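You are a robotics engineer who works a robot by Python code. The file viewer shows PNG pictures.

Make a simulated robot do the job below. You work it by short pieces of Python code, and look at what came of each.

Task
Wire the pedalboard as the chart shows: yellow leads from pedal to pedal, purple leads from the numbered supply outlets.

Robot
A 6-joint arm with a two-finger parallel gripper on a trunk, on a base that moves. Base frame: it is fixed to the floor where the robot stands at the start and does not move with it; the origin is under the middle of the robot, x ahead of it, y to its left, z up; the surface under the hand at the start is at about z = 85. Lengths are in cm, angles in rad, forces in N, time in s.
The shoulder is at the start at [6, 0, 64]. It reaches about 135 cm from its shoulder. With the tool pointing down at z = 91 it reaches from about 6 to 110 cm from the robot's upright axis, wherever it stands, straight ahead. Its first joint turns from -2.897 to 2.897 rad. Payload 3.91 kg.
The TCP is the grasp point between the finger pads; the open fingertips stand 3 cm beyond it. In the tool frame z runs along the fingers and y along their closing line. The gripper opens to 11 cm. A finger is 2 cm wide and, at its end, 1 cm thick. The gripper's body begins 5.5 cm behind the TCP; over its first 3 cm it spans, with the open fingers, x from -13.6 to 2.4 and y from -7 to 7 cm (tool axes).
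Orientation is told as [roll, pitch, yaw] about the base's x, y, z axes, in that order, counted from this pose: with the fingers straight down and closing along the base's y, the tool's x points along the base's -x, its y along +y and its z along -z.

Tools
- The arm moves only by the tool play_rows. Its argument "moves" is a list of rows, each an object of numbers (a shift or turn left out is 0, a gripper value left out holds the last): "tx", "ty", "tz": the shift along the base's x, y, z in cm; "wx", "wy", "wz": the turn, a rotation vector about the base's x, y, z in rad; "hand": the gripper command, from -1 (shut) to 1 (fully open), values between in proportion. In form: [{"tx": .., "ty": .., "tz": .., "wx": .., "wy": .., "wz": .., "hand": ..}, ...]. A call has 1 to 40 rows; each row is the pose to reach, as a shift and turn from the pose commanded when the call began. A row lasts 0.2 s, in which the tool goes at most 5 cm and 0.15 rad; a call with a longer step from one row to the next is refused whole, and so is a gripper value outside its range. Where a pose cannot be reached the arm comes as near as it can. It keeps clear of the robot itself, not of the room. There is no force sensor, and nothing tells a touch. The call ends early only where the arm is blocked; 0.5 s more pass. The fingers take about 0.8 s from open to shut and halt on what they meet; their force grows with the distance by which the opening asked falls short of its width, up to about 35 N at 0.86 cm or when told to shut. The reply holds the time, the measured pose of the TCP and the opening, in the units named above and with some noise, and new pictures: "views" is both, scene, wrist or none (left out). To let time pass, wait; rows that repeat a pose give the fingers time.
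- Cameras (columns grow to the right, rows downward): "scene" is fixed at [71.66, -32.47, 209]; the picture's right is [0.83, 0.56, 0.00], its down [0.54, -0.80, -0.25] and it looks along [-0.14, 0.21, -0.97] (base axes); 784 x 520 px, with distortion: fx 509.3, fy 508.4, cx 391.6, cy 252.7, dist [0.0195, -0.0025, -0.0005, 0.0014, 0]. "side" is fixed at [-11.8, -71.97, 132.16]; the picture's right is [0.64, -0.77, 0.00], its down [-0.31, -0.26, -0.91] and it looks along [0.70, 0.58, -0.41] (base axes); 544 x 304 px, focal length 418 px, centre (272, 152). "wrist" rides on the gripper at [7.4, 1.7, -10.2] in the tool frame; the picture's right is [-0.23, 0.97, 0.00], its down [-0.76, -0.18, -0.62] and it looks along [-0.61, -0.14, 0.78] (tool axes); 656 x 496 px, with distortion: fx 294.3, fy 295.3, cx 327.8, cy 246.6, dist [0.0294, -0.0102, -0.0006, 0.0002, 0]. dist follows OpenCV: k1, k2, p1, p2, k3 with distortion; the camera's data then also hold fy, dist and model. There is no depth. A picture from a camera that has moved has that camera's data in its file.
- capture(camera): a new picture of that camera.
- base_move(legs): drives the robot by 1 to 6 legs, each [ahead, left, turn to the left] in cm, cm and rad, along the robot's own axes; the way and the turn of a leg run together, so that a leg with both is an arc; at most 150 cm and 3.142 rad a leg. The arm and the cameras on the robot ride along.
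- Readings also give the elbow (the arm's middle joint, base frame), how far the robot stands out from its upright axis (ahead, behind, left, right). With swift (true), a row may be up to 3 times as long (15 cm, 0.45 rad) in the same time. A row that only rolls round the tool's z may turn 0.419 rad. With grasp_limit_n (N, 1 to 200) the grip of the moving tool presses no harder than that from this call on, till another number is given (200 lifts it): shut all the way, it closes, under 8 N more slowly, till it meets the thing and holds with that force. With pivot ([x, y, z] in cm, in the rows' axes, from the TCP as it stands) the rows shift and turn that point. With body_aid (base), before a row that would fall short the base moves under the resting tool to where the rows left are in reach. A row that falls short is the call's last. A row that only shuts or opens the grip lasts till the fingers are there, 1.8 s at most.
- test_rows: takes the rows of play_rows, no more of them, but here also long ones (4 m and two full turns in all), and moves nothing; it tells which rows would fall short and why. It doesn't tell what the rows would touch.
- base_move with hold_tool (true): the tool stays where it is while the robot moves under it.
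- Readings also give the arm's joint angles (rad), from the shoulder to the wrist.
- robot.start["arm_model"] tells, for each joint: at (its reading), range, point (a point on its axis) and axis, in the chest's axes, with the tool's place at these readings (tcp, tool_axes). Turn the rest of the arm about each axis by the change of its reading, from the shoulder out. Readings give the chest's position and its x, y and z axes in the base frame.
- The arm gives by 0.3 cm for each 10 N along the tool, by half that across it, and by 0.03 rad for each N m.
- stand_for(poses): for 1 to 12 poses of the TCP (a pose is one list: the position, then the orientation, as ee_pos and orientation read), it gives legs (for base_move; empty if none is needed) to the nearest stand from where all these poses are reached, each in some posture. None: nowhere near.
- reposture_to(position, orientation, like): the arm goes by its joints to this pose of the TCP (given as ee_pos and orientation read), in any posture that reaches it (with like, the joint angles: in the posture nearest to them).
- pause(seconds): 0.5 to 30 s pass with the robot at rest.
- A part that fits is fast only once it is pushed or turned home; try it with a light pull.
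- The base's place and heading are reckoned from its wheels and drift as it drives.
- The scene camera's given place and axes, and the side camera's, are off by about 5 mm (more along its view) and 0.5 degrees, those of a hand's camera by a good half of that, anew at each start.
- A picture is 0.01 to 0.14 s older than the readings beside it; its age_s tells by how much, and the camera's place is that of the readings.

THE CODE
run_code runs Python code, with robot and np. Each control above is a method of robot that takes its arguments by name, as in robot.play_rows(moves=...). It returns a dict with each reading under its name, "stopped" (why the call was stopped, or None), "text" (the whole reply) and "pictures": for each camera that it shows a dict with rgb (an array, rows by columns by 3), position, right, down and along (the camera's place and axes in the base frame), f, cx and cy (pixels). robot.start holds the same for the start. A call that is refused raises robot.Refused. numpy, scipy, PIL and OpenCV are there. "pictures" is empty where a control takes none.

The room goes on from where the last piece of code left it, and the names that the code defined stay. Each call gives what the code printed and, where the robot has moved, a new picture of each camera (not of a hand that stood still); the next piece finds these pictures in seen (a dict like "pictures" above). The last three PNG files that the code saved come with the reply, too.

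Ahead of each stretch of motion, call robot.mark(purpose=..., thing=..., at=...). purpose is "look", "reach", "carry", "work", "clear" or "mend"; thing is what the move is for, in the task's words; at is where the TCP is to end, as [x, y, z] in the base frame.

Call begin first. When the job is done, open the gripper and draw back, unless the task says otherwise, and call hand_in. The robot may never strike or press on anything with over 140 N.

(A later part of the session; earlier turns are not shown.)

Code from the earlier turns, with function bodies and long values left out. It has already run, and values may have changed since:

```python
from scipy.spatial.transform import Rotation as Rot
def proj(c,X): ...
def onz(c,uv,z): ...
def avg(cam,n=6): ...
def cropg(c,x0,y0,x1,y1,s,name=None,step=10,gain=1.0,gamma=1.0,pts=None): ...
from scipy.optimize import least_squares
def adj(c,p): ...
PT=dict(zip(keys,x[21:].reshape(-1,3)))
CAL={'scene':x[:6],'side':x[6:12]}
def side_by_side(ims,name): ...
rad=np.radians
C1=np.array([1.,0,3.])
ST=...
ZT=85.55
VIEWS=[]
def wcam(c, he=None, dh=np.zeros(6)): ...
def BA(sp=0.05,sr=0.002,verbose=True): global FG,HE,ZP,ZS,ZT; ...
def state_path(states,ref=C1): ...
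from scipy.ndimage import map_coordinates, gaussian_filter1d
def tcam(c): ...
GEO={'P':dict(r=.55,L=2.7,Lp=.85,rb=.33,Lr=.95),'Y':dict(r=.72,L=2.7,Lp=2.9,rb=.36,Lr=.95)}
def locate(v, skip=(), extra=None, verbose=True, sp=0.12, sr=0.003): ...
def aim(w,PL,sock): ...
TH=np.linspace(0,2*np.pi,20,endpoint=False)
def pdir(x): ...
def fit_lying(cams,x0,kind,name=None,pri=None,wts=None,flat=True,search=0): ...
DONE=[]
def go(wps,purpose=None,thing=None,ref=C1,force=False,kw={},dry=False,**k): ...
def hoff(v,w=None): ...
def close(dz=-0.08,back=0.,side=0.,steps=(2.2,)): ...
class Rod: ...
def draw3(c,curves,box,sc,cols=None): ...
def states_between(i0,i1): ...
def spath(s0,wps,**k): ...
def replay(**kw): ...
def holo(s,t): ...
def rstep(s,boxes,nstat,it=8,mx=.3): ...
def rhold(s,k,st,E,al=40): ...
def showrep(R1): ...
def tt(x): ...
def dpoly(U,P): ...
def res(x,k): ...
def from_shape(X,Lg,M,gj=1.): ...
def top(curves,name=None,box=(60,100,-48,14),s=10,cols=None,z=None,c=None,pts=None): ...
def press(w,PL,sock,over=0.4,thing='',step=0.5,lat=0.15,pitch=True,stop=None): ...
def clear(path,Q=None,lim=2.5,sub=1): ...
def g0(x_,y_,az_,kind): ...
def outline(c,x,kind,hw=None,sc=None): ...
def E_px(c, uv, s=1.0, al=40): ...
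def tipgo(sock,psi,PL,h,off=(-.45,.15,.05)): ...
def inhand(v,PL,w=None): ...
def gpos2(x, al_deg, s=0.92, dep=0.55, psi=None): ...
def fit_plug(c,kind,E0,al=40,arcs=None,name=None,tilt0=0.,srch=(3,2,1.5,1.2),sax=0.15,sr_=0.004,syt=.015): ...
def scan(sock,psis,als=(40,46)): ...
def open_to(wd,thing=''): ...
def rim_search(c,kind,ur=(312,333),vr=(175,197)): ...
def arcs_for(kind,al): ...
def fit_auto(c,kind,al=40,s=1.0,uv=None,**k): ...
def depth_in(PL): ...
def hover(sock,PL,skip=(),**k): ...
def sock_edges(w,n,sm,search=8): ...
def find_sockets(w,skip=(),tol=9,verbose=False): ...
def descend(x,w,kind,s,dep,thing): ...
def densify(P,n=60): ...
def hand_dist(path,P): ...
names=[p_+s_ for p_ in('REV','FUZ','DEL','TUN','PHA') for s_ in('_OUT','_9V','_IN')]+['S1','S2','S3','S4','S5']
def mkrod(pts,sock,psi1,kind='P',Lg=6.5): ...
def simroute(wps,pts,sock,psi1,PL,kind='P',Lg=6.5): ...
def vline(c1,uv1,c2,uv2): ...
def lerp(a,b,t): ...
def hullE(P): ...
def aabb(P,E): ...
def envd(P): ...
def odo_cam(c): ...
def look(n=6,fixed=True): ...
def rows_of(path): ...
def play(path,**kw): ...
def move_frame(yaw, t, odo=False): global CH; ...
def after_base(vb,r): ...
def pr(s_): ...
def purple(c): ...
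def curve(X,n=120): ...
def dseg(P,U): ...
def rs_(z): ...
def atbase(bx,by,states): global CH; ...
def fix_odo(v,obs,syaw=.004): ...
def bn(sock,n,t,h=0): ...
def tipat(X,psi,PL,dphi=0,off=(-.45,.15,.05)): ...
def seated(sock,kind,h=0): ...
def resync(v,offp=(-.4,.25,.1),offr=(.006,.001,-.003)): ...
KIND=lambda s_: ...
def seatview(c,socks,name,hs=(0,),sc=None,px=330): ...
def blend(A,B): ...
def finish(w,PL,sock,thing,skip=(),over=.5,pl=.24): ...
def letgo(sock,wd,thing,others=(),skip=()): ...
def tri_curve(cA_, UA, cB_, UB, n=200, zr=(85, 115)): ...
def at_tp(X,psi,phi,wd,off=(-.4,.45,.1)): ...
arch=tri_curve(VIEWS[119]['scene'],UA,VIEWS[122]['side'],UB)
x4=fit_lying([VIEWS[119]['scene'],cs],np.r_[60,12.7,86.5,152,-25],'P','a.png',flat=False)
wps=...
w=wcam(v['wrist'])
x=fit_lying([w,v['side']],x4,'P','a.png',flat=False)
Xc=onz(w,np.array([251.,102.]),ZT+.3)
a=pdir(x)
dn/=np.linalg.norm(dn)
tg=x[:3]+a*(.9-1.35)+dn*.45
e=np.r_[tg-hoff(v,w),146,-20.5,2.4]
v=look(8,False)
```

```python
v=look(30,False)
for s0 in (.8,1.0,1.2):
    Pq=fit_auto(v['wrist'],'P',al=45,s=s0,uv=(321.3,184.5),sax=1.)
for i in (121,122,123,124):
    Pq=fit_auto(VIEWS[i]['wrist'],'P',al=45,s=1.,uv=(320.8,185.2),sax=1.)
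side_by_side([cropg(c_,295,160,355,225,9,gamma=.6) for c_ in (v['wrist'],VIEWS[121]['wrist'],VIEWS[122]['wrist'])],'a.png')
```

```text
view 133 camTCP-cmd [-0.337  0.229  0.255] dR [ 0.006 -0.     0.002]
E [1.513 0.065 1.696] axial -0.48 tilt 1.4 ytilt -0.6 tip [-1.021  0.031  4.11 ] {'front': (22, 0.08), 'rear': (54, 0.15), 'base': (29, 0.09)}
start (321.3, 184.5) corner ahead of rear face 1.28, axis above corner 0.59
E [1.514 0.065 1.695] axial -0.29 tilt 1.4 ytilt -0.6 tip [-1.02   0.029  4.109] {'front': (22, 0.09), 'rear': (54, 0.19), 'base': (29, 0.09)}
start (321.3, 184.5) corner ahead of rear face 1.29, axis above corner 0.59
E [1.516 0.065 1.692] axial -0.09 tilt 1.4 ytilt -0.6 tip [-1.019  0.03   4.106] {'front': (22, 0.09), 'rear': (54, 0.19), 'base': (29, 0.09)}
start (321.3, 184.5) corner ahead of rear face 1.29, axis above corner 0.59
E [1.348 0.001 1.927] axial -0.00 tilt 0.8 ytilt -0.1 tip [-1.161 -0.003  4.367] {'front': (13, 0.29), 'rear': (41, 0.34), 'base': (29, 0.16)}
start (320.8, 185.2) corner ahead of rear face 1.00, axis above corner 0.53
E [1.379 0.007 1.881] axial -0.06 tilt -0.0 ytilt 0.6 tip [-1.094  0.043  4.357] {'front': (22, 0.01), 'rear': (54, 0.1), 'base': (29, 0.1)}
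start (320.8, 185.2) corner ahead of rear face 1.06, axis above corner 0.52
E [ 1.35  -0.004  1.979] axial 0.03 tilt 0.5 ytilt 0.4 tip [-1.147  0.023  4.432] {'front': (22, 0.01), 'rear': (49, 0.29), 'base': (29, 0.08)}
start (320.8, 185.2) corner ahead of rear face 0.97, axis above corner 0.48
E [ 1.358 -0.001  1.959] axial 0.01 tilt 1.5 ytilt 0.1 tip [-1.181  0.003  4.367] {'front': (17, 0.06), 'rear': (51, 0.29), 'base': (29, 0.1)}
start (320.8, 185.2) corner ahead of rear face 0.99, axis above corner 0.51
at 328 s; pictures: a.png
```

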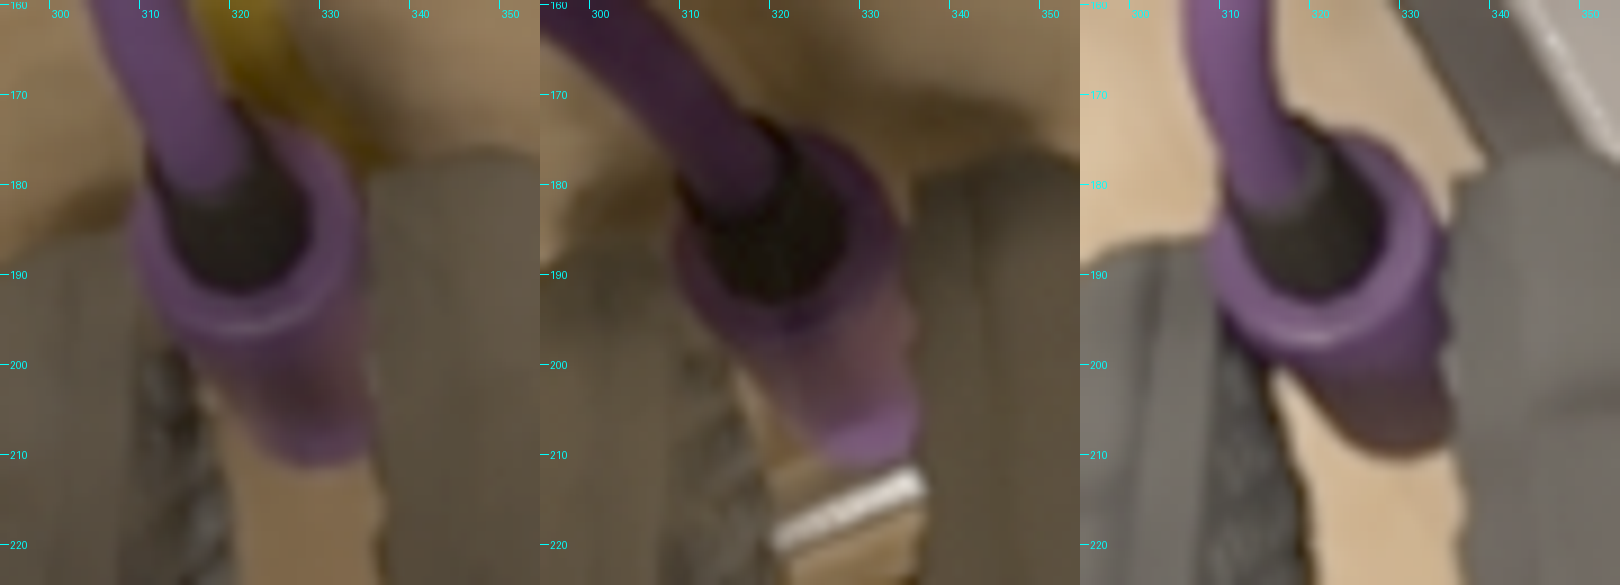

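```python
v=look(8); w=wcam(v['wrist']); p,R=w['hand']
print('s from lying pose',(p+R@C1-x[:3])@pdir(x)+1.35)
cs=avg('side',16); cs.pop('all'); cs=adj(cs,CAL['side'])
ims=[]
for s0 in (.8,1.0,1.3):
    Pq=fit_auto(v['wrist'],'P',al=45,s=s0,uv=(321.3,184.5),sax=.01); ims.append(outline(cs,inhand(v,Pq,w),'P',hw=12,sc=16))
ims.append(outline(VIEWS[130]['side'],x,'P',hw=12,sc=16))
side_by_side(ims,'a.png')
```

```text
view 134 camTCP-cmd [-0.337  0.229  0.255] dR [ 0.006 -0.     0.002]
s from lying pose 0.8184730115181632
E [1.284 0.007 2.148] axial -0.00 tilt 2.1 ytilt -0.5 tip [-1.279 -0.022  4.532] {'front': (22, 0.02), 'rear': (51, 0.28), 'base': (29, 0.09)}
start (321.3, 184.5) corner ahead of rear face 0.80, axis above corner 0.43
E [1.38  0.031 1.963] axial -0.00 tilt 1.8 ytilt -0.5 tip [-1.172  0.     4.358] {'front': (22, 0.03), 'rear': (53, 0.2), 'base': (29, 0.08)}
start (321.3, 184.5) corner ahead of rear face 1.00, axis above corner 0.50
E [1.521 0.067 1.683] axial -0.00 tilt 1.4 ytilt -0.6 tip [-1.012  0.031  4.098] {'front': (22, 0.02), 'rear': (54, 0.18), 'base': (29, 0.09)}
start (321.3, 184.5) corner ahead of rear face 1.30, axis above corner 0.59
at 328 s; pictures: a.png
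```

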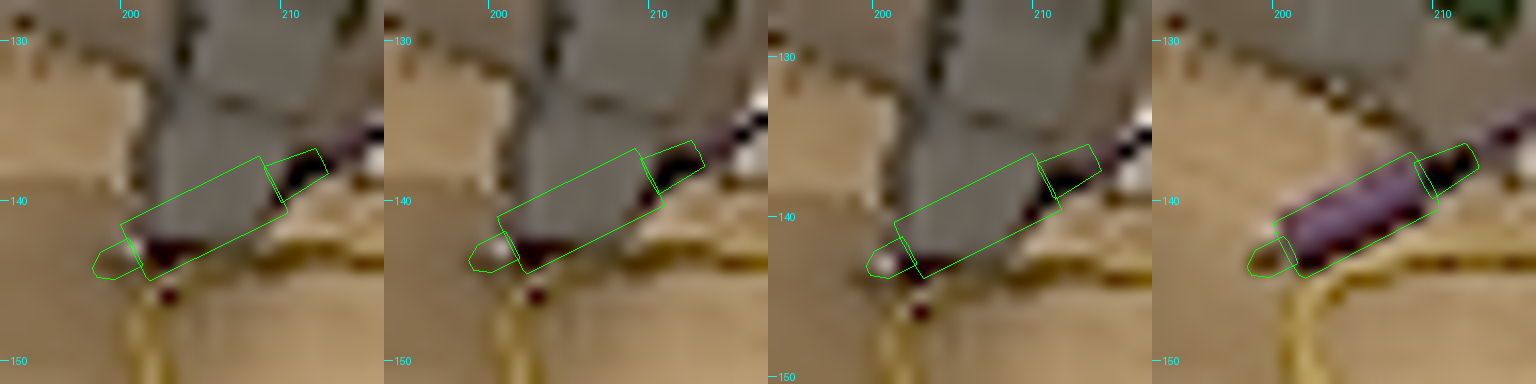

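```python
PL=fit_auto(v['wrist'],'P',al=45,s=.87,uv=(321.3,184.5),sax=.02)
wps=[np.r_[60.2,11,91,144,-17,0],np.r_[62,4,101,120,-8,0],np.r_[72,-.5,107,92,0,0],np.r_[84,-1.2,107.3,70,9,0],np.r_[90,-6,103.5,55,26,0]]
path=go(wps,dry=True); print(hand_dist(path,densify(arch)).round(1))
tips=np.array([p+R@PL['tip'] for p,R,_ in path]); print(np.min(np.linalg.norm(densify(tips,200)[:,None]-densify(arch,100)[None],axis=2)))
e=tipgo('S1',50,PL,1.2,off=(-.35,.55,.05)); pr(e); print(hand_dist(state_path([e]),densify(arch)).round(1))
```

```text
E [1.322 0.017 2.075] axial -0.01 tilt 2.0 ytilt -0.5 tip [-1.237 -0.014  4.464] {'front': (22, 0.03), 'rear': (52, 0.2), 'base': (29, 0.09)}
start (321.3, 184.5) corner ahead of rear face 0.88, axis above corner 0.46
rows 17 ikerr 0.00 margin [2.785 1.296 0.572 2.473 0.13  0.486] qend [ 0.005  0.419  1.091 -0.389  1.877 -1.044]
{'body-chart': (2.0, 0), 'finger-table': (2.0, 0)}
[[13.6 18.9  6.6 16.3]
 [14.9 20.3  8.3 16.8]
 [15.1 20.7 10.7 17.1]
 [14.3 20.3 11.5 16.6]
 [14.1 20.  11.6 15.8]
 [14.4 19.8 12.4 15. ]
 [14.  19.2 13.1 14. ]
 [12.9 18.  13.3 12.4]
 [11.8 16.6 13.4  9.7]
 [11.1 15.4 13.   7.3]
 [11.  15.  12.5  5.7]
 [11.4 15.2 12.3  5.8]
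 [12.3 15.6 12.8  6.4]
 [12.7 15.5 13.3  7.2]
 [12.4 14.9 13.   8. ]
 [11.8 14.4 12.4  7.9]
 [11.5 14.2 12.2  7.5]]
5.223887507193953
[ 88.3 -10.1  95.4  50.   47.    0. ] q [ 0.    0.47  1.25 -0.65  1.93 -0.95] marg 0.07 err 0.0 {'finger-supply': 2.3, 'finger-plugs': 2.7, 'fore-chart': 2.3}
[[ 6.4 11.   7.6  3. ]]
at 328 s; pictures: none, as the robot has not moved
```

```python
go(wps,'carry','purple lead from FUZZ 9V to outlet 1')
v=look(8)
P2=fit_auto(v['wrist'],'P',al=45,s=.87,uv=proj(tcam(v['wrist']),PL['E']),tilt0=PL['tilt'],sax=.1)
side_by_side([cropg(v['side'],240,50,370,150,7,gamma=.75,step=10),P2['im']],'a.png')
```

```text
rows 17 ikerr 0.00 margin [2.785 1.296 0.572 2.473 0.13  0.486] qend [ 0.005  0.419  1.091 -0.389  1.877 -1.044]
{'body-chart': (2.0, 0), 'finger-table': (2.0, 0)}
t 332.2 ee-cmd [-0.346  0.249  0.272] dR [-0.002  0.004  0.   ] grip 1.05 q [ 0.     0.398  1.11  -0.391  1.876 -1.038]
view 135 camTCP-cmd [-0.347  0.353  0.339] dR [-0.004 -0.001  0.001]
E [1.33  0.005 2.05 ] axial -0.03 tilt 1.9 ytilt -0.3 tip [-1.225 -0.012  4.442] {'front': (22, 0.1), 'rear': (51, 0.11), 'base': (29, 0.09)}
start [321.377 184.455] corner ahead of rear face 0.90, axis above corner 0.47
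at 332 s; pictures: scene, wrist, side, a.png
```

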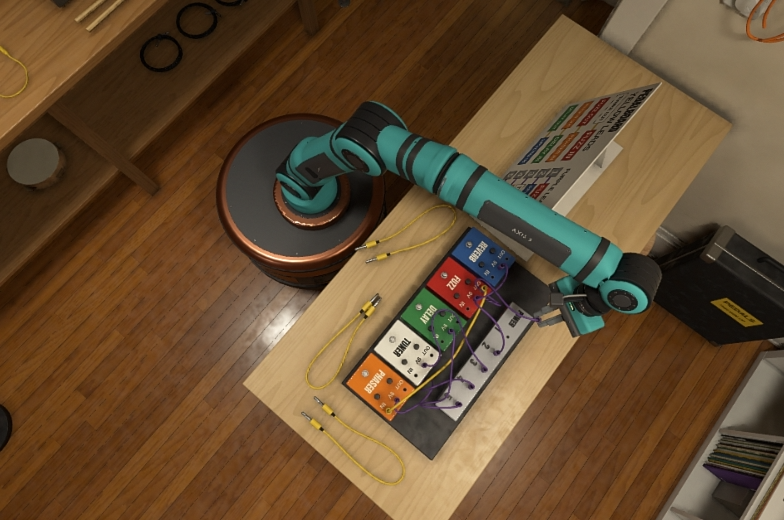

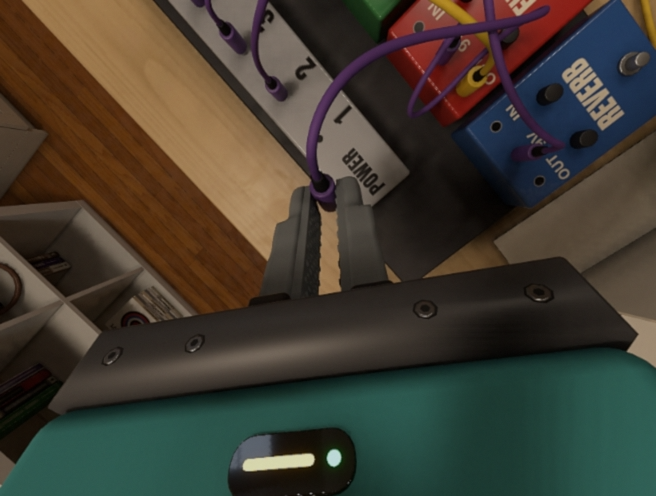

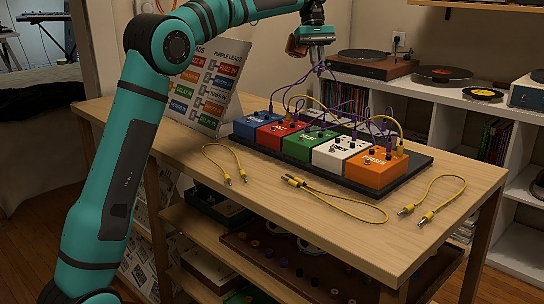

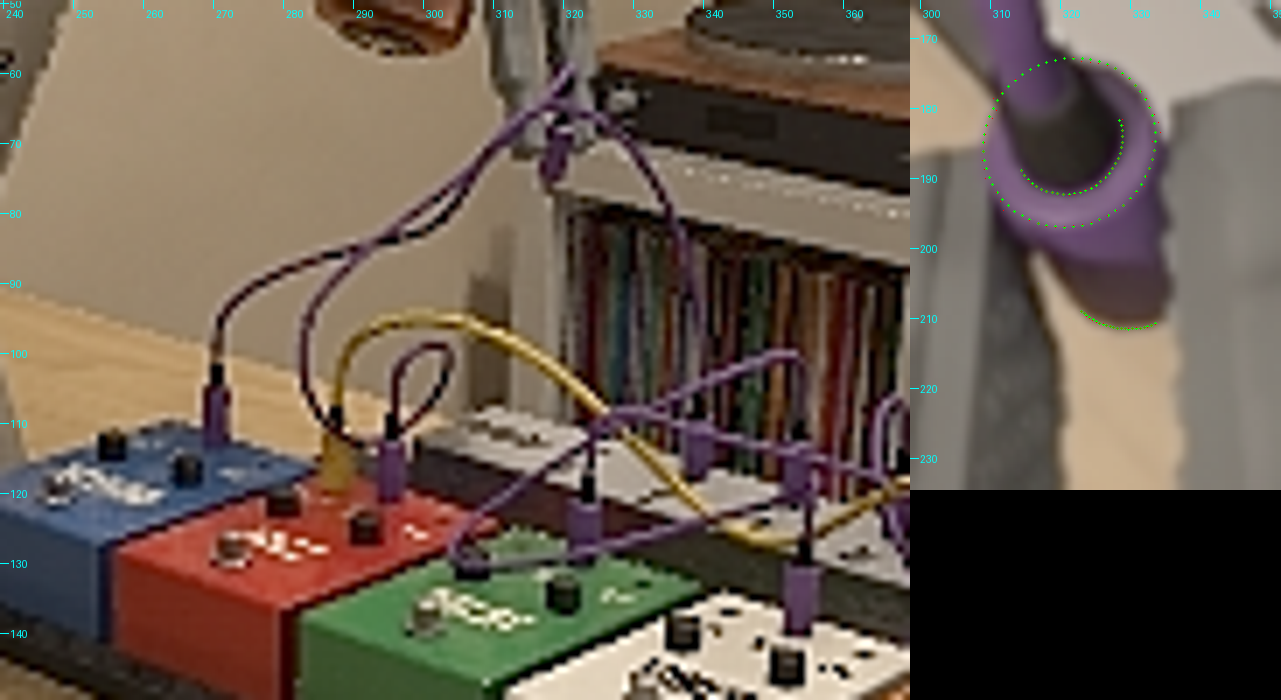

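```python
PL=P2
w0,f=locate(v,skip=DONE); seatview(w0,['S2','S3','FUZ_9V','FUZ_OUT','REV_9V'],'c.png',px=380)
e=tipgo('S1',52,PL,.9,off=(-.35,.58,.15))
wps=[np.r_[e[0]+.5,e[1]+.8,99,53,40,0],e]
go(wps,'carry','purple lead from FUZZ 9V to outlet 1',vmax=3)
v,w,P2=hover('S1',PL)
seatview(w,['S2','S3','S4','S5'],'b.png',px=380)
```

```text
dh [-0.071  0.111  0.011  0.001  0.001  0.   ] {'FUZ_IN': [-0.0, -0.0], 'S1': [0.0, 0.0]}
rows 6 ikerr 0.00 margin [2.857 1.593 1.071 2.206 0.1   1.959] qend [-0.003  0.466  1.272 -0.657  1.905 -0.969]
{'fore-chart': (2.1, 5), 'finger-supply': (1.9, 5)}
t 333.9 ee-cmd [-0.279  0.258  0.071] dR [-0.002  0.    -0.005] grip 1.05 q [-0.007  0.445  1.292 -0.656  1.906 -0.962]
view 136 camTCP-cmd [-0.413  0.217  0.34 ] dR [-0.004 -0.002 -0.002]
E [1.342 0.008 2.054] axial -0.01 tilt 3.2 ytilt 0.8 tip [-1.267  0.056  4.386] {'front': (22, 0.21), 'rear': (50, 0.22), 'base': (29, 0.1)}
start [321.079 184.6  ] corner ahead of rear face 0.91, axis above corner 0.48
dh [-0.009  0.137  0.048  0.     0.    -0.001] {'REV_IN': [0.0, 0.0]}
tip-socket [-0.082 -0.141  1.151] axis [ 0.005  0.023 -1.   ] hand-cmd at tip [-0.421  0.343  0.393]
at 334 s; pictures: scene, wrist, side, c.png, a.png, b.png
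```

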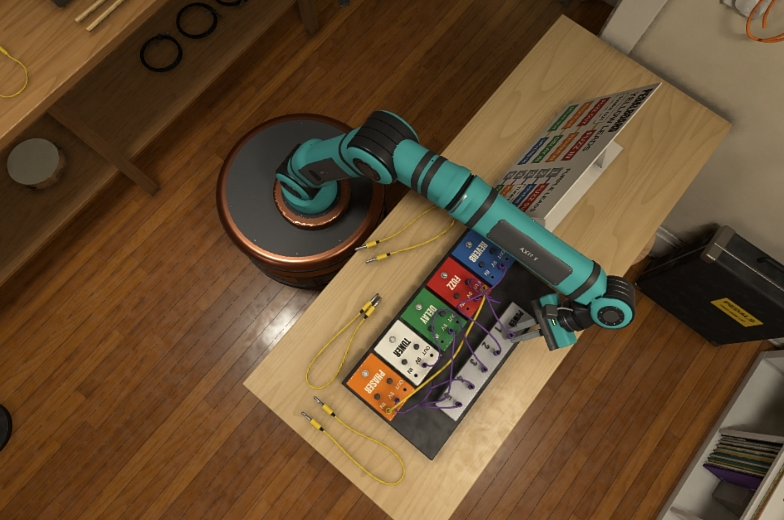

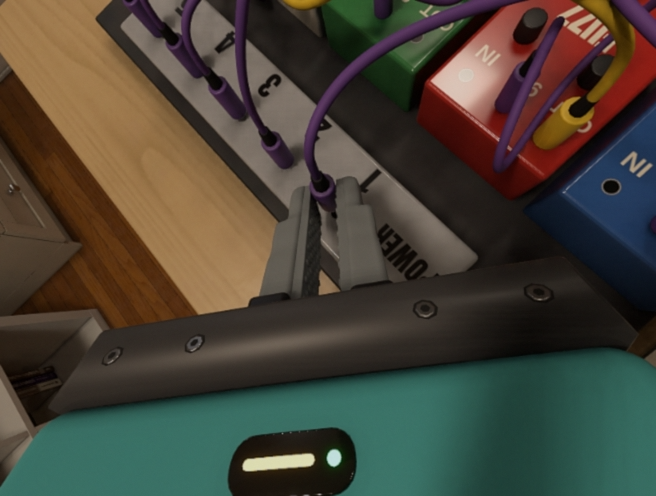

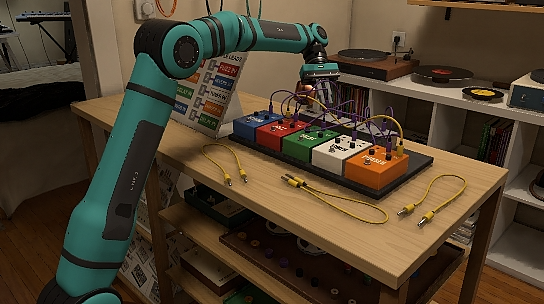

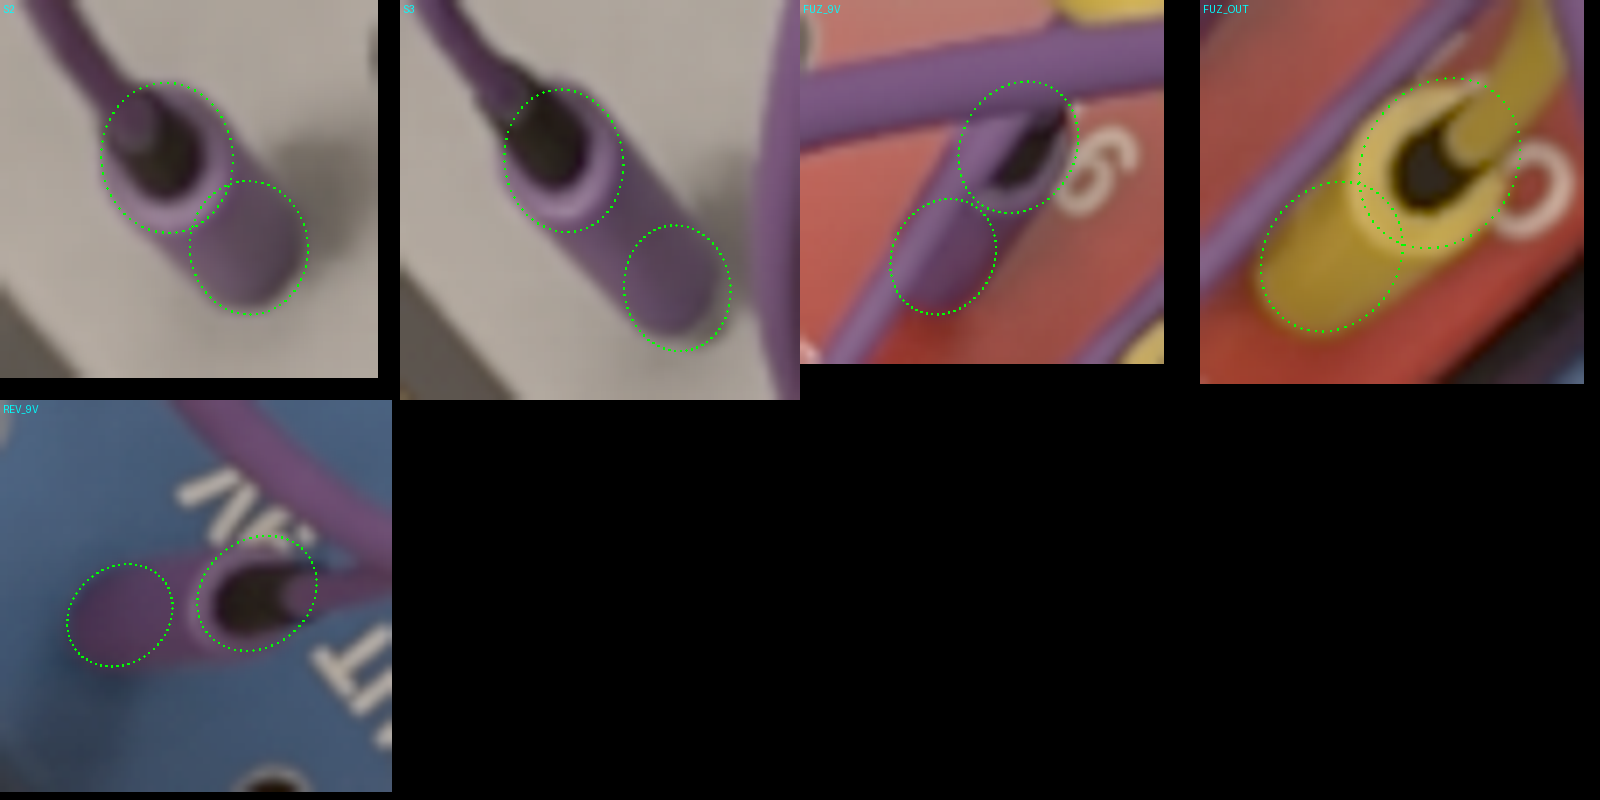

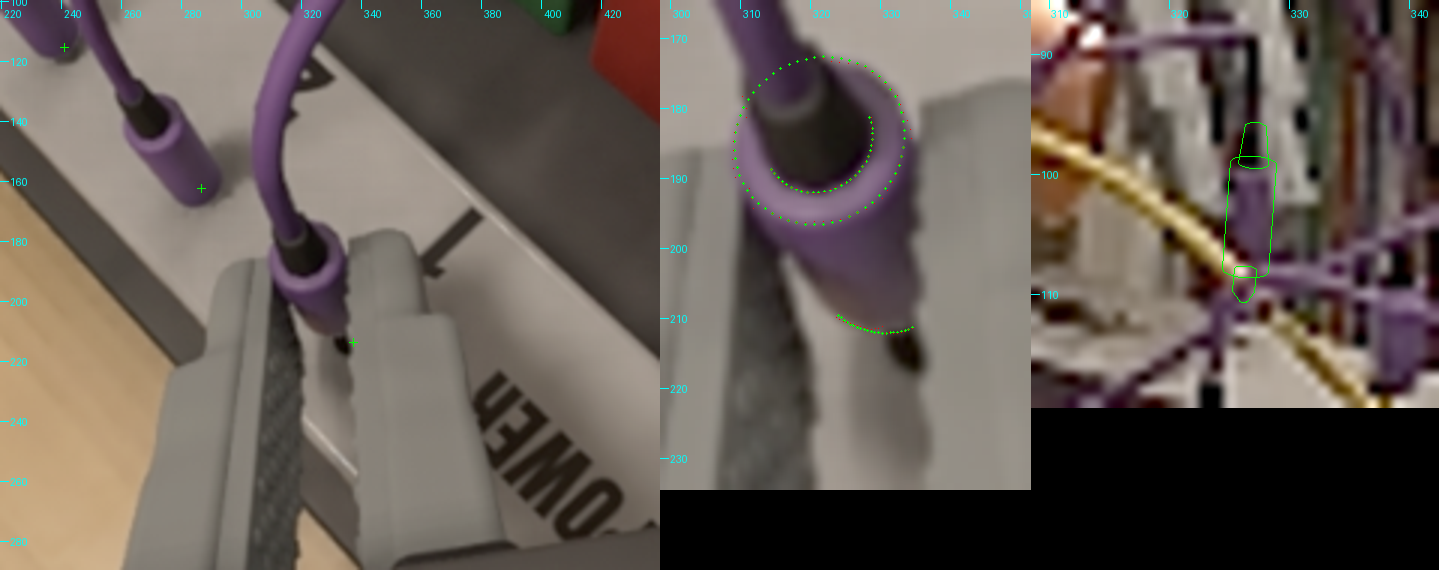

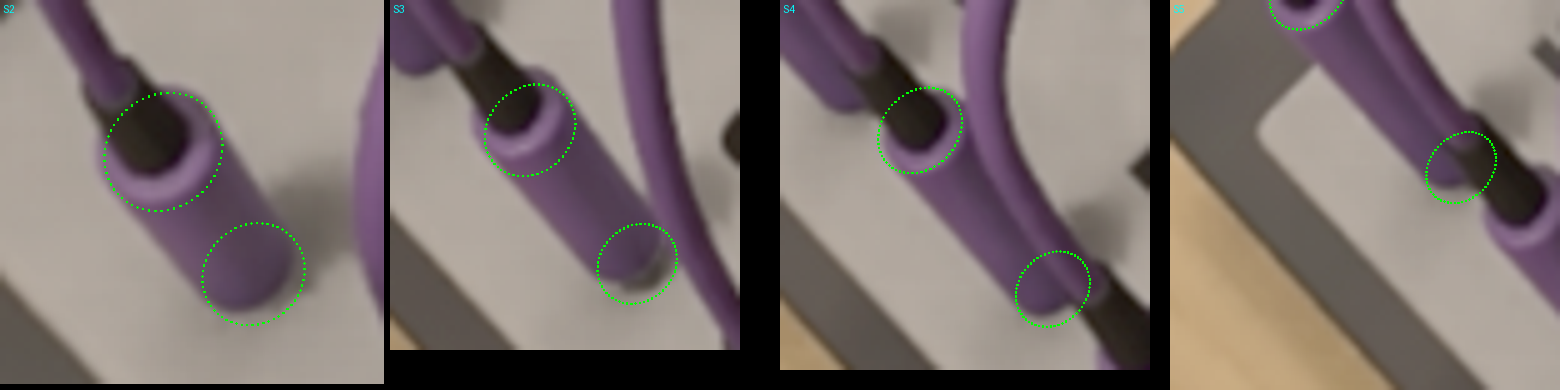

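```python
v=look(40,False)
cropg(v['wrist'],165,25,305,180,7,'a.png',gamma=.7,step=10)
print(np.array([PT[k] for k in ('S1','S2','S3','S4','S5')]))
```

```text
view 137 camTCP-cmd [-0.413  0.217  0.34 ] dR [-0.004 -0.002 -0.002]
[[ 88.207  -9.217  91.639]
 [ 87.835 -13.98   91.639]
 [ 87.464 -18.742  91.639]
 [ 87.092 -23.505  91.639]
 [ 86.721 -28.267  91.639]]
at 334 s; pictures: a.png
```

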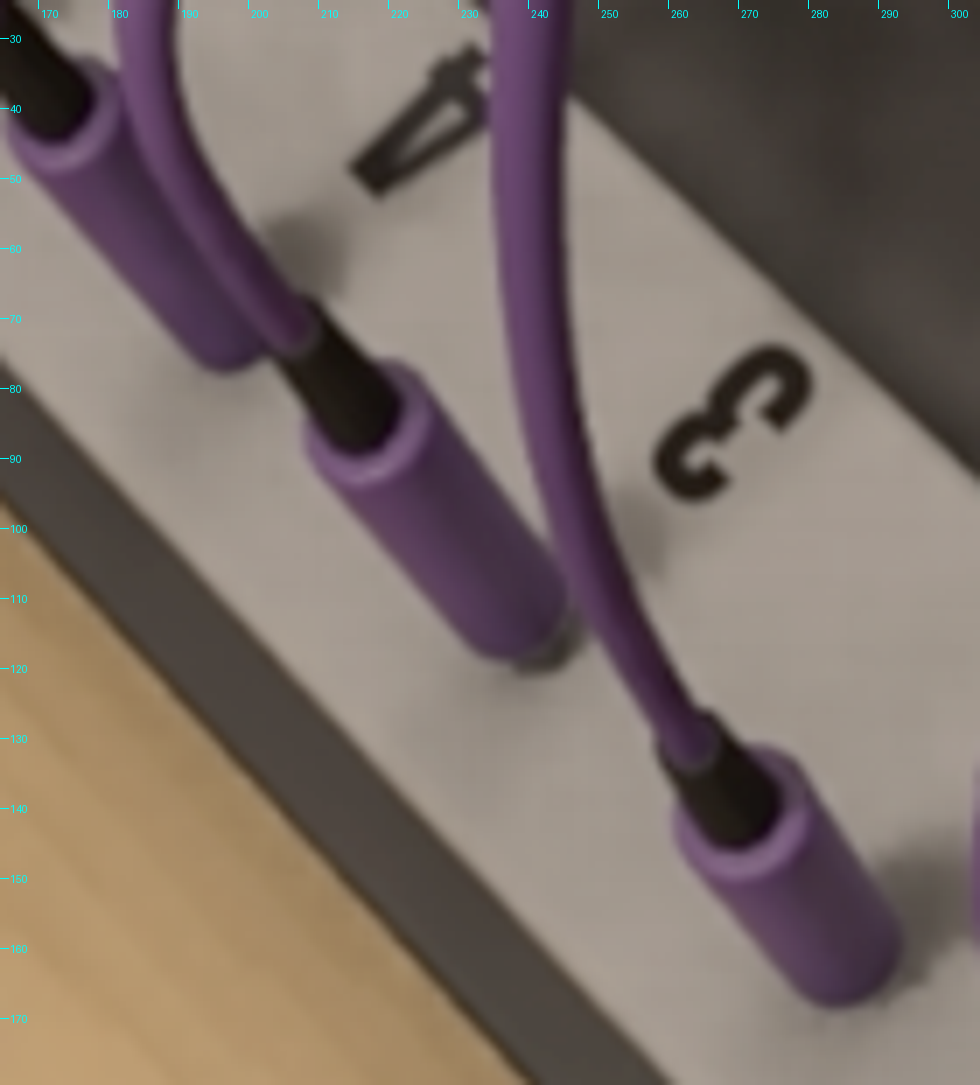

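```python
import io,contextlib
C2=np.array([-1.,0,3])
for i,vv in enumerate(VIEWS):
    r=vv.get('r')
    if r is None or r['grip_width']>1.35: continue
    p,R=vv['hand']
    if R[2,0]<.4: continue
    Fp=p+R@np.array([-.6,0,3.8]); dd={k:np.linalg.norm((Fp-PT[k])[:2]) for k in names}; k=min(dd,key=dd.get)
    if dd[k]>1. or Fp[2]-ZP>1.0: continue
    with contextlib.redirect_stdout(io.StringIO()):
        try:
            ww=vv.get('w') or wcam(vv['wrist']); p,R=ww['hand']; phi=np.degrees(np.arcsin(R[2,0]))
            Pq=fit_auto(vv['wrist'],KIND(k),al=round(phi),s=1.,sax=1.)
        except Exception as e_: Pq=None
    if Pq is None: print(i,k,'fail'); continue
    print(i,k,'phi %.1f C1 %.2f low %.2f rear %.2f Ey %.3f z-cmd %.2f'%(phi,(p+R@C1)[2]-ZP,(p+R@C2)[2]-ZP,(p+R@Pq['E'])[2]-ZP,Pq['E'][1],(p-vv['cmd'][0])[2]),'axis',(R@Pq['a']).round(3)[:2])
```

```text
6 PHA_9V phi 40.2 C1 1.76 low 0.47 rear 2.90 Ey 0.036 z-cmd 0.45 axis [-0.012  0.015]
7 PHA_9V phi 39.6 C1 1.72 low 0.45 rear 2.84 Ey 0.034 z-cmd -0.16 axis [-0.022  0.017]
12 S4 phi 42.9 C1 2.06 low 0.70 rear 2.68 Ey 0.016 z-cmd 0.53 axis [-0.002 -0.027]
13 S4 phi 42.5 C1 2.06 low 0.71 rear 2.67 Ey 0.016 z-cmd -0.05 axis [ 0.003 -0.026]
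20 FUZ_OUT phi 40.9 C1 1.62 low 0.31 rear 2.76 Ey 0.024 z-cmd 0.60 axis [0.013 0.015]
21 FUZ_OUT phi 40.4 C1 1.61 low 0.31 rear 2.76 Ey 0.024 z-cmd -0.05 axis [0.004 0.013]
28 PHA_IN phi 51.6 C1 2.21 low 0.65 rear 2.80 Ey 0.033 z-cmd 0.56 axis [-0.032 -0.001]
29 PHA_IN phi 51.0 C1 2.22 low 0.66 rear 2.71 Ey 0.018 z-cmd 0.03 axis [ 0.016 -0.002]
38 REV_9V phi 50.7 C1 2.01 low 0.46 rear 2.78 Ey 0.003 z-cmd 0.50 axis [-0.012  0.002]
39 REV_9V phi 50.0 C1 1.98 low 0.45 rear 2.75 Ey 0.002 z-cmd -0.05 axis [-0.024  0.002]
44 S2 phi 47.6 C1 2.12 low 0.65 rear 2.82 Ey 0.013 z-cmd 0.35 axis [0.01  0.008]
45 S2 phi 47.2 C1 2.07 low 0.60 rear 2.76 Ey 0.012 z-cmd -0.29 axis [0.008 0.017]
46 S2 phi 47.2 C1 1.99 low 0.52 rear 2.71 Ey 0.014 z-cmd -0.36 axis [0.01  0.013]
54 DEL_9V phi 40.4 C1 1.83 low 0.53 rear 2.50 Ey 0.000 z-cmd 0.42 axis [-0.032  0.011]
55 DEL_9V phi 40.0 C1 1.80 low 0.52 rear 2.48 Ey 0.001 z-cmd -0.14 axis [-0.04   0.013]
56 DEL_9V phi 40.0 C1 1.80 low 0.52 rear 2.49 Ey 0.003 z-cmd -0.13 axis [-0.04   0.013]
65 S5 phi 47.9 C1 1.78 low 0.30 rear 2.71 Ey 0.008 z-cmd 0.41 axis [-0.019 -0.029]
66 S5 phi 47.7 C1 1.77 low 0.29 rear 2.68 Ey 0.005 z-cmd -0.05 axis [-0.02  -0.022]
67 S5 phi 47.6 C1 1.66 low 0.18 rear 2.59 Ey 0.007 z-cmd -0.16 axis [-0.02 -0.02]
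78 FUZ_9V phi 40.8 C1 2.15 low 0.84 rear 2.76 Ey -0.036 z-cmd 0.68 axis [0.003 0.015]
79 FUZ_9V phi 39.6 C1 1.94 low 0.66 rear 2.61 Ey -0.034 z-cmd -0.31 axis [-0.015  0.018]
99 TUN_9V phi 41.0 C1 2.62 low 1.31 rear 4.24 Ey 0.042 z-cmd 0.13 axis [-0.01  -0.008]
103 TUN_9V phi 41.2 C1 2.71 low 1.39 rear 3.68 Ey 0.029 z-cmd 0.02 axis [-0.067  0.014]
104 TUN_9V phi 41.6 C1 1.68 low 0.35 rear 3.44 Ey -0.067 z-cmd 0.66 axis [-0.022  0.005]
105 TUN_9V phi 41.3 C1 2.35 low 1.03 rear 4.13 Ey 0.077 z-cmd 0.19 axis [-0.024  0.006]
106 TUN_9V phi 42.0 C1 1.79 low 0.45 rear 3.55 Ey 0.069 z-cmd 0.55 axis [-0.014  0.015]
107 TUN_9V phi 41.3 C1 1.77 low 0.45 rear 3.57 Ey 0.072 z-cmd -0.13 axis [-0.027  0.017]
108 TUN_9V phi 41.2 C1 1.71 low 0.39 rear 3.52 Ey 0.074 z-cmd -0.19 axis [-0.028  0.017]
113 TUN_9V phi 41.3 C1 2.45 low 1.13 rear 3.50 Ey 0.043 z-cmd 0.31 axis [-0.044 -0.007]
116 TUN_9V phi 46.1 C1 2.01 low 0.57 rear 2.66 Ey 0.007 z-cmd 0.82 axis [-0.023  0.001]
117 TUN_9V phi 45.2 C1 2.01 low 0.59 rear 2.34 Ey -0.027 z-cmd 0.02 axis [-0.049 -0.004]
125 S3 phi 46.3 C1 1.80 low 0.35 rear 2.75 Ey 0.004 z-cmd 0.58 axis [ 0.014 -0.006]
126 S3 phi 45.5 C1 1.86 low 0.44 rear 2.80 Ey 0.002 z-cmd -0.14 axis [0.018 0.01 ]
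at 334 s; pictures: none, as the robot has not moved
```

```python
def foot(w,s_,h=0.,sr=4.,span=62,verbose=False):
    # image offset of a seated plug's foot from the model (arc that faces the camera)
    img=(w['rgb'].astype(float)/255)**.7*255; r=GEO[KIND(s_)]['r']-.008; d=(w['position']-PT[s_])[:2]; a0=np.arctan2(d[1],d[0])
    th=a0+rad(np.linspace(-88,88,45)); ring=lambda r_: proj(w,PT[s_]+np.c_[r_*np.cos(th),r_*np.sin(th),0*th+h+.02])
    uv=ring(r); n=ring(r+.02)-uv; n/=np.linalg.norm(n,axis=1,keepdims=True); o=np.zeros(2)
    for sr_ in (sr,2,1.2):
        ts=np.arange(-sr_-1,sr_+1.01,.1); Q=(uv+o)[:,None]+ts[None,:,None]*n[:,None]
        pr_=np.stack([map_coordinates(img[...,k],[Q[...,1],Q[...,0]],order=3,mode='nearest') for k in range(3)],-1)
        gr=np.linalg.norm(gaussian_filter1d(pr_,4,axis=1,order=1),axis=2)*10; gr[:,np.abs(ts)>sr_]=0
        j=gr.argmax(1); mag=gr.max(1); ok=(np.abs(ts[j])<sr_-.11)&(mag>6)
        if ok.sum()<12: return None
        f=lambda d_: (n[ok]@d_-ts[j][ok])
        s=least_squares(f,np.zeros(2),loss='cauchy',f_scale=.25); o=o+s.x
    e=np.abs(f(s.x)); 
    if verbose: print(s_,'offset',o.round(2),'n',ok.sum(),'inl',(e<.4).sum())
    return proj(w,PT[s_])+o if (e<.4).sum()>=20 else None
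def locate2(v,feet,skip=(),**k):
    w,f=locate(v,skip=DONE+list(skip),verbose=False,**k); ex={}
    for s_ in feet:
        uv=proj(w,PT[s_])
        if not(12<uv[0]<644 and 12<uv[1]<330): continue
        u=foot(w,s_,verbose=True)
        if u is not None: ex[s_]=u
    return locate(v,skip=DONE+list(skip),extra=ex,**k)
print('test on view 124'); w_,f_=locate(VIEWS[124],skip=DONE,sp=.15)
for s_ in ('S4','S5'): foot(w_,s_,verbose=True)
print('now'); w,f=locate2(v,['S2','S4','S5','FUZ_9V','FUZ_OUT'],skip=['S1'],sp=.2)
P2=fit_auto(v['wrist'],'P',al=45,s=.9,uv=proj(tcam(v['wrist']),PL['E']),tilt0=PL['tilt'],sax=.05)
aim(w,PL,'S1'); aim(w,P2,'S1')
seatview(w,['S2','S3','S4','FUZ_9V','FUZ_OUT'],'b.png',px=380)
cropg(v['wrist'],315,195,350,230,14,'a.png',gamma=.7,step=5,pts=proj(w,PT['S1']+np.c_[.33*np.cos(TH),.33*np.sin(TH),0*TH]))
```

```text
test on view 124
dh [0.002 0.242 0.03  0.    0.    0.   ] {'FUZ_IN': [-0.1, -0.0], 'DEL_OUT': [0.2, 0.0], 'TUN_OUT': [-0.1, 0.0]}
S4 offset [0.48 0.17] n 45 inl 43
S5 offset [0.15 0.09] n 45 inl 45
now
S2 offset [-1.76 -1.79] n 45 inl 45
S4 offset [-0.84 -1.63] n 28 inl 25
S5 offset [ 2.24 -1.54] n 23 inl 10
FUZ_9V offset [ 0.02 -2.33] n 36 inl 30
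FUZ_OUT offset [-1.03 -0.61] n 45 inl 39
dh [-0.054  0.268 -0.055 -0.003 -0.     0.005] {'REV_IN': [-0.0, -0.1], 'S2': [0.2, 0.4], 'S4': [-0.1, -0.2], 'FUZ_9V': [-0.5, 1.4], 'FUZ_OUT': [0.7, -0.0]}
E [1.338 0.007 2.061] axial -0.00 tilt 3.2 ytilt 0.7 tip [-1.27   0.052  4.395] {'front': (22, 0.25), 'rear': (50, 0.21), 'base': (29, 0.09)}
start [321.079 184.6  ] corner ahead of rear face 0.90, axis above corner 0.47
tip-socket [-0.103 -0.127  1.046] axis [ 0.006 -0.01  -1.   ] hand-cmd at tip [-0.453  0.453  0.296]
tip-socket [-0.113 -0.037  1.045] axis [ 0.006  0.019 -1.   ] hand-cmd at tip [-0.453  0.453  0.296]
at 334 s; pictures: b.png, a.png
```

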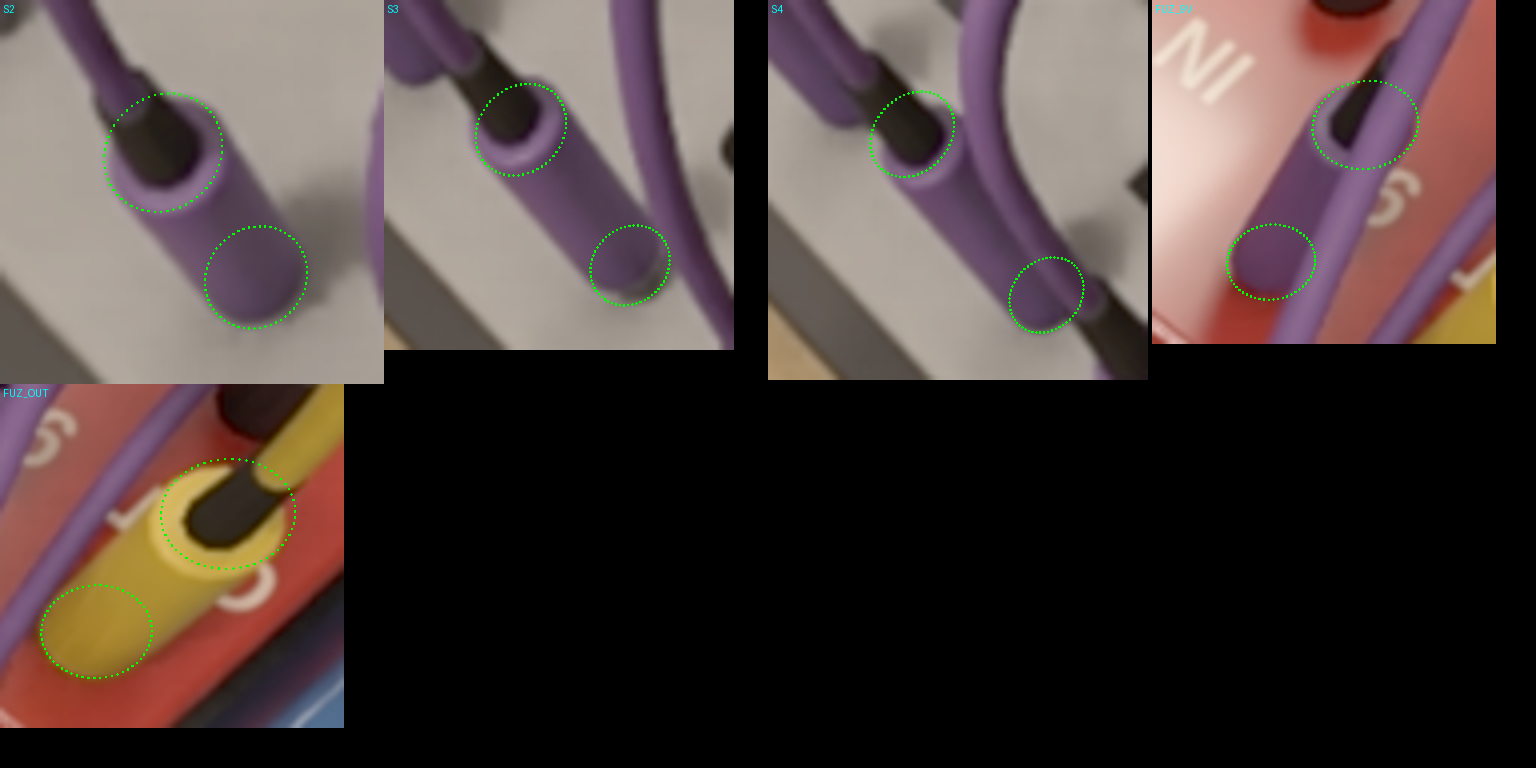

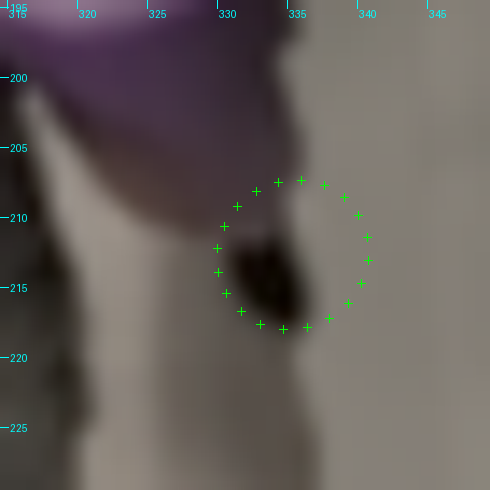

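```python
PL=blend(P2,PL); p,R=w['hand']; neutral=(p+R@PL['tip']-(ST['p']+ST['R']@PL['tip']))[2]
FEET=['S2','S4','FUZ_OUT']
def depth(sock,PL,feet=(),skip=(),n=10):
    v=look(n); 
    with contextlib.redirect_stdout(io.StringIO()):
        w,f=locate2(v,feet,skip=[sock]+list(skip),sp=.3,sr=.006)
        Pq=fit_auto(v['wrist'],PL['kind'],al=PL['al'],s=depth_in(PL)[0],uv=proj(tcam(v['wrist']),PL['E']),tilt0=PL['tilt'],sax=.15)
    p,R=w['hand']; F=PL['E']+PL['a']*2.7
    print('n',len(f),'face',(p+R@F-PT[sock]).round(2),'refit rear %.2f'%((p+R@Pq['E'])[2]-ZP),'axis',(R@Pq['a']).round(3)[:2],'low %.2f'%((p+R@C2)[2]-ZP),'hand-cmd',(p+R@F-(ST['p']+ST['R']@F)).round(2))
    v['P']=Pq; v['face']=p+R@F-PT[sock]; v['hc']=p+R@F-(ST['p']+ST['R']@F); return v
press(w,PL,'S1',thing='purple lead into outlet 1',step=.42,over=.55,lat=.23)
v=depth('S1',PL,FEET); print('neutral',neutral)
side_by_side([cropg(v['wrist'],220,100,440,290,3,gamma=.7,step=20),v['P']['im']],'b.png')
```

```text
dphi 0.4 {'finger-supply': (-0.5, 1)}
t 335.3 ee-cmd [-0.436  0.334  0.543] dR [-0.008 -0.    -0.003] grip 1.05 q [-0.01   0.454  1.319 -0.658  1.885 -0.935]
view 138 camTCP-cmd [-0.291  0.396  0.614] dR [-0.009 -0.003 -0.001]
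n 4 face [ 0.12 -0.03  0.04] refit rear 2.75 axis [ 0.024 -0.008] low 0.38 hand-cmd [-0.26  0.53  0.89]
neutral 0.29592423020440606
at 335 s; pictures: scene, wrist, side, b.png
```

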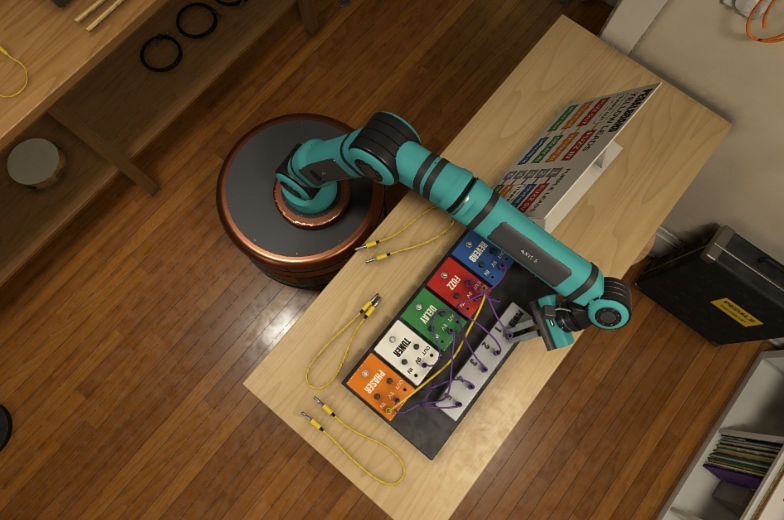

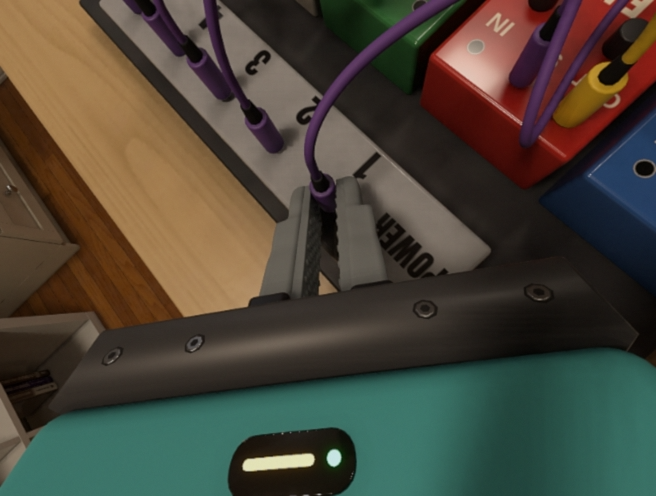

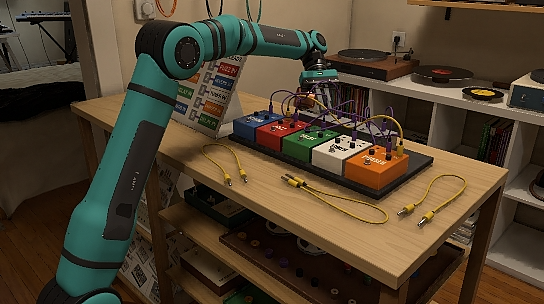

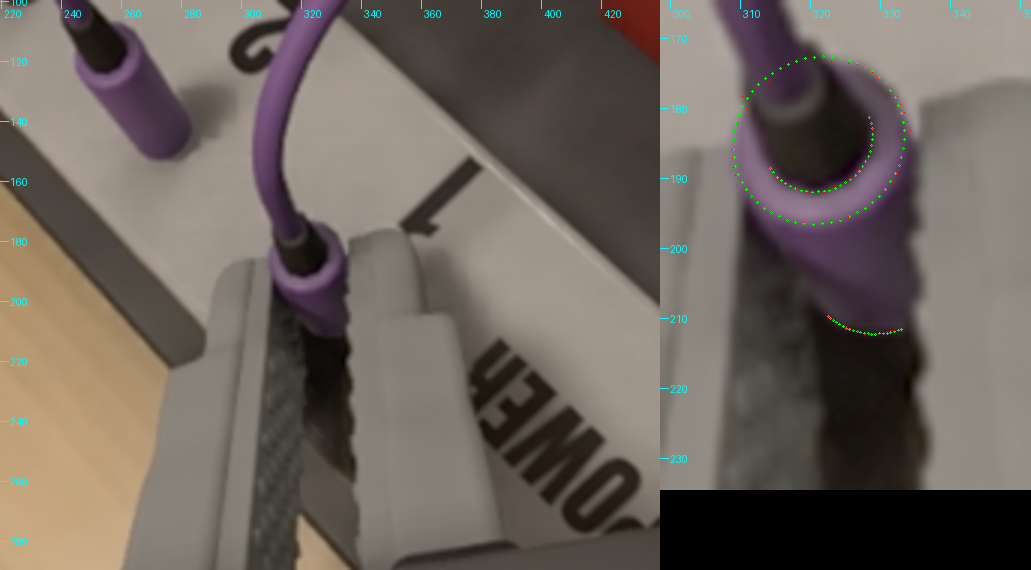

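```python
for i,j,k in [(6,5,'PHA_9V'),(12,11,'S4'),(20,19,'FUZ_OUT'),(28,27,'PHA_IN'),(38,37,'REV_9V'),(44,43,'S2'),(54,53,'DEL_9V'),(65,64,'S5'),(78,77,'FUZ_9V'),(104,103,'TUN1'),(106,105,'TUN2'),(116,115,'TUN3'),(125,124,'S3'),(138,137,'S1')]:
    o=[]
    for m in (j,i,i+1):
        if m>=len(VIEWS): continue
        vv=VIEWS[m]; p,R=vv['hand']; pc,Rc=vv['cmd']; y=Rc[:,1]; h=np.cross(y,[0,0,1.]); dR=Rot.from_matrix(R@Rc.T).as_rotvec()
        o.append(np.r_[(p-pc)@h,(p-pc)@y,(p-pc)[2],dR@y*100,dR@h*100])
    ww=VIEWS[i].get('w'); p,R=ww['hand'] if ww else VIEWS[i]['hand']
    print('%-8s low %.2f'%(k,(p+R@C2)[2]-ZP),'press [h y z ry rh]',(o[1]-o[0]).round(2),'pull',(o[2]-o[0]).round(2) if len(o)>2 else '')
```

```text
PHA_9V   low 0.47 press [h y z ry rh] [ 0.04  0.01  0.46  0.73 -0.06] pull [-0.04 -0.   -0.23 -0.41 -0.02]
S4       low 0.70 press [h y z ry rh] [ 0.03 -0.07  0.54  0.86 -0.35] pull [-0.02 -0.1  -0.22  0.06 -0.91]
FUZ_OUT  low 0.31 press [h y z ry rh] [ 0.36 -0.    0.36  1.24  0.2 ] pull [ 0.15  0.03 -0.22  0.51 -0.03]
PHA_IN   low 0.65 press [h y z ry rh] [0.24 0.04 0.36 1.38 0.17] pull [ 0.03  0.14 -0.29  0.39  0.04]
REV_9V   low 0.46 press [h y z ry rh] [ 0.17 -0.05  0.36  1.09  0.51] pull [ 0.03  0.06 -0.35 -0.12  0.63]
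S2       low 0.65 press [h y z ry rh] [ 0.02 -0.06  0.41  0.82  0.12] pull [ 0.06 -0.   -0.21  0.03  0.62]
DEL_9V   low 0.53 press [h y z ry rh] [ 0.07 -0.03  0.39  0.67  0.5 ] pull [-0.13 -0.11 -0.05 -0.23  0.38]
S5       low 0.30 press [h y z ry rh] [ 0.16 -0.16  0.21  0.5  -0.48] pull [ 0.12 -0.07 -0.21  0.06  0.06]
FUZ_9V   low 0.84 press [h y z ry rh] [ 0.06 -0.08  0.58  1.36 -0.06] pull [-0.03 -0.03 -0.43 -0.64 -0.51]
TUN1     low 0.35 press [h y z ry rh] [ 0.01 -0.02  0.64  0.17 -0.11] pull [-0.11  0.04  0.26 -0.19 -0.09]
TUN2     low 0.45 press [h y z ry rh] [0.02 0.   0.32 1.23 0.14] pull [-0.12 -0.11 -0.39 -0.27  0.03]
TUN3     low 0.57 press [h y z ry rh] [0.08 0.07 0.55 1.2  0.13] pull [-0.    0.1  -0.23 -0.45 -0.04]
S3       low 0.35 press [h y z ry rh] [ 0.19 -0.01  0.52  0.63 -0.23] pull [-0.01 -0.07 -0.1  -0.77  0.36]
S1       low 0.38 press [h y z ry rh] [ 0.22  0.01  0.27  0.29 -0.41] pull
at 335 s; pictures: none, as the robot has not moved
```

```python
vv=VIEWS[122]; ww,f=locate2(vv,['S2','S4','S5'],sp=.2)
seatview(ww,['TUN_9V','DEL_9V','S4','S5','S2','FUZ_OUT'],'a.png',px=380)
cs=avg('side',24); cs.pop('all'); cs=adj(cs,CAL['side'])
seatview(cs,['S1','S2','S3','S5','TUN_9V','DEL_9V','FUZ_9V','PHA_9V'],'b.png',px=380)
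```

```text
S2 offset [-0.5 -0.2] n 45 inl 45
S4 offset [2.26 0.44] n 36 inl 25
S5 offset [ 0.19 -0.27] n 43 inl 38
dh [-0.011  0.272  0.05   0.002 -0.001  0.001] {'TUN_OUT': [0.0, 0.1], 'S2': [0.3, 0.0], 'S4': [-2.3, -0.6], 'S5': [-0.1, 0.1]}
at 335 s; pictures: a.png, b.png
```

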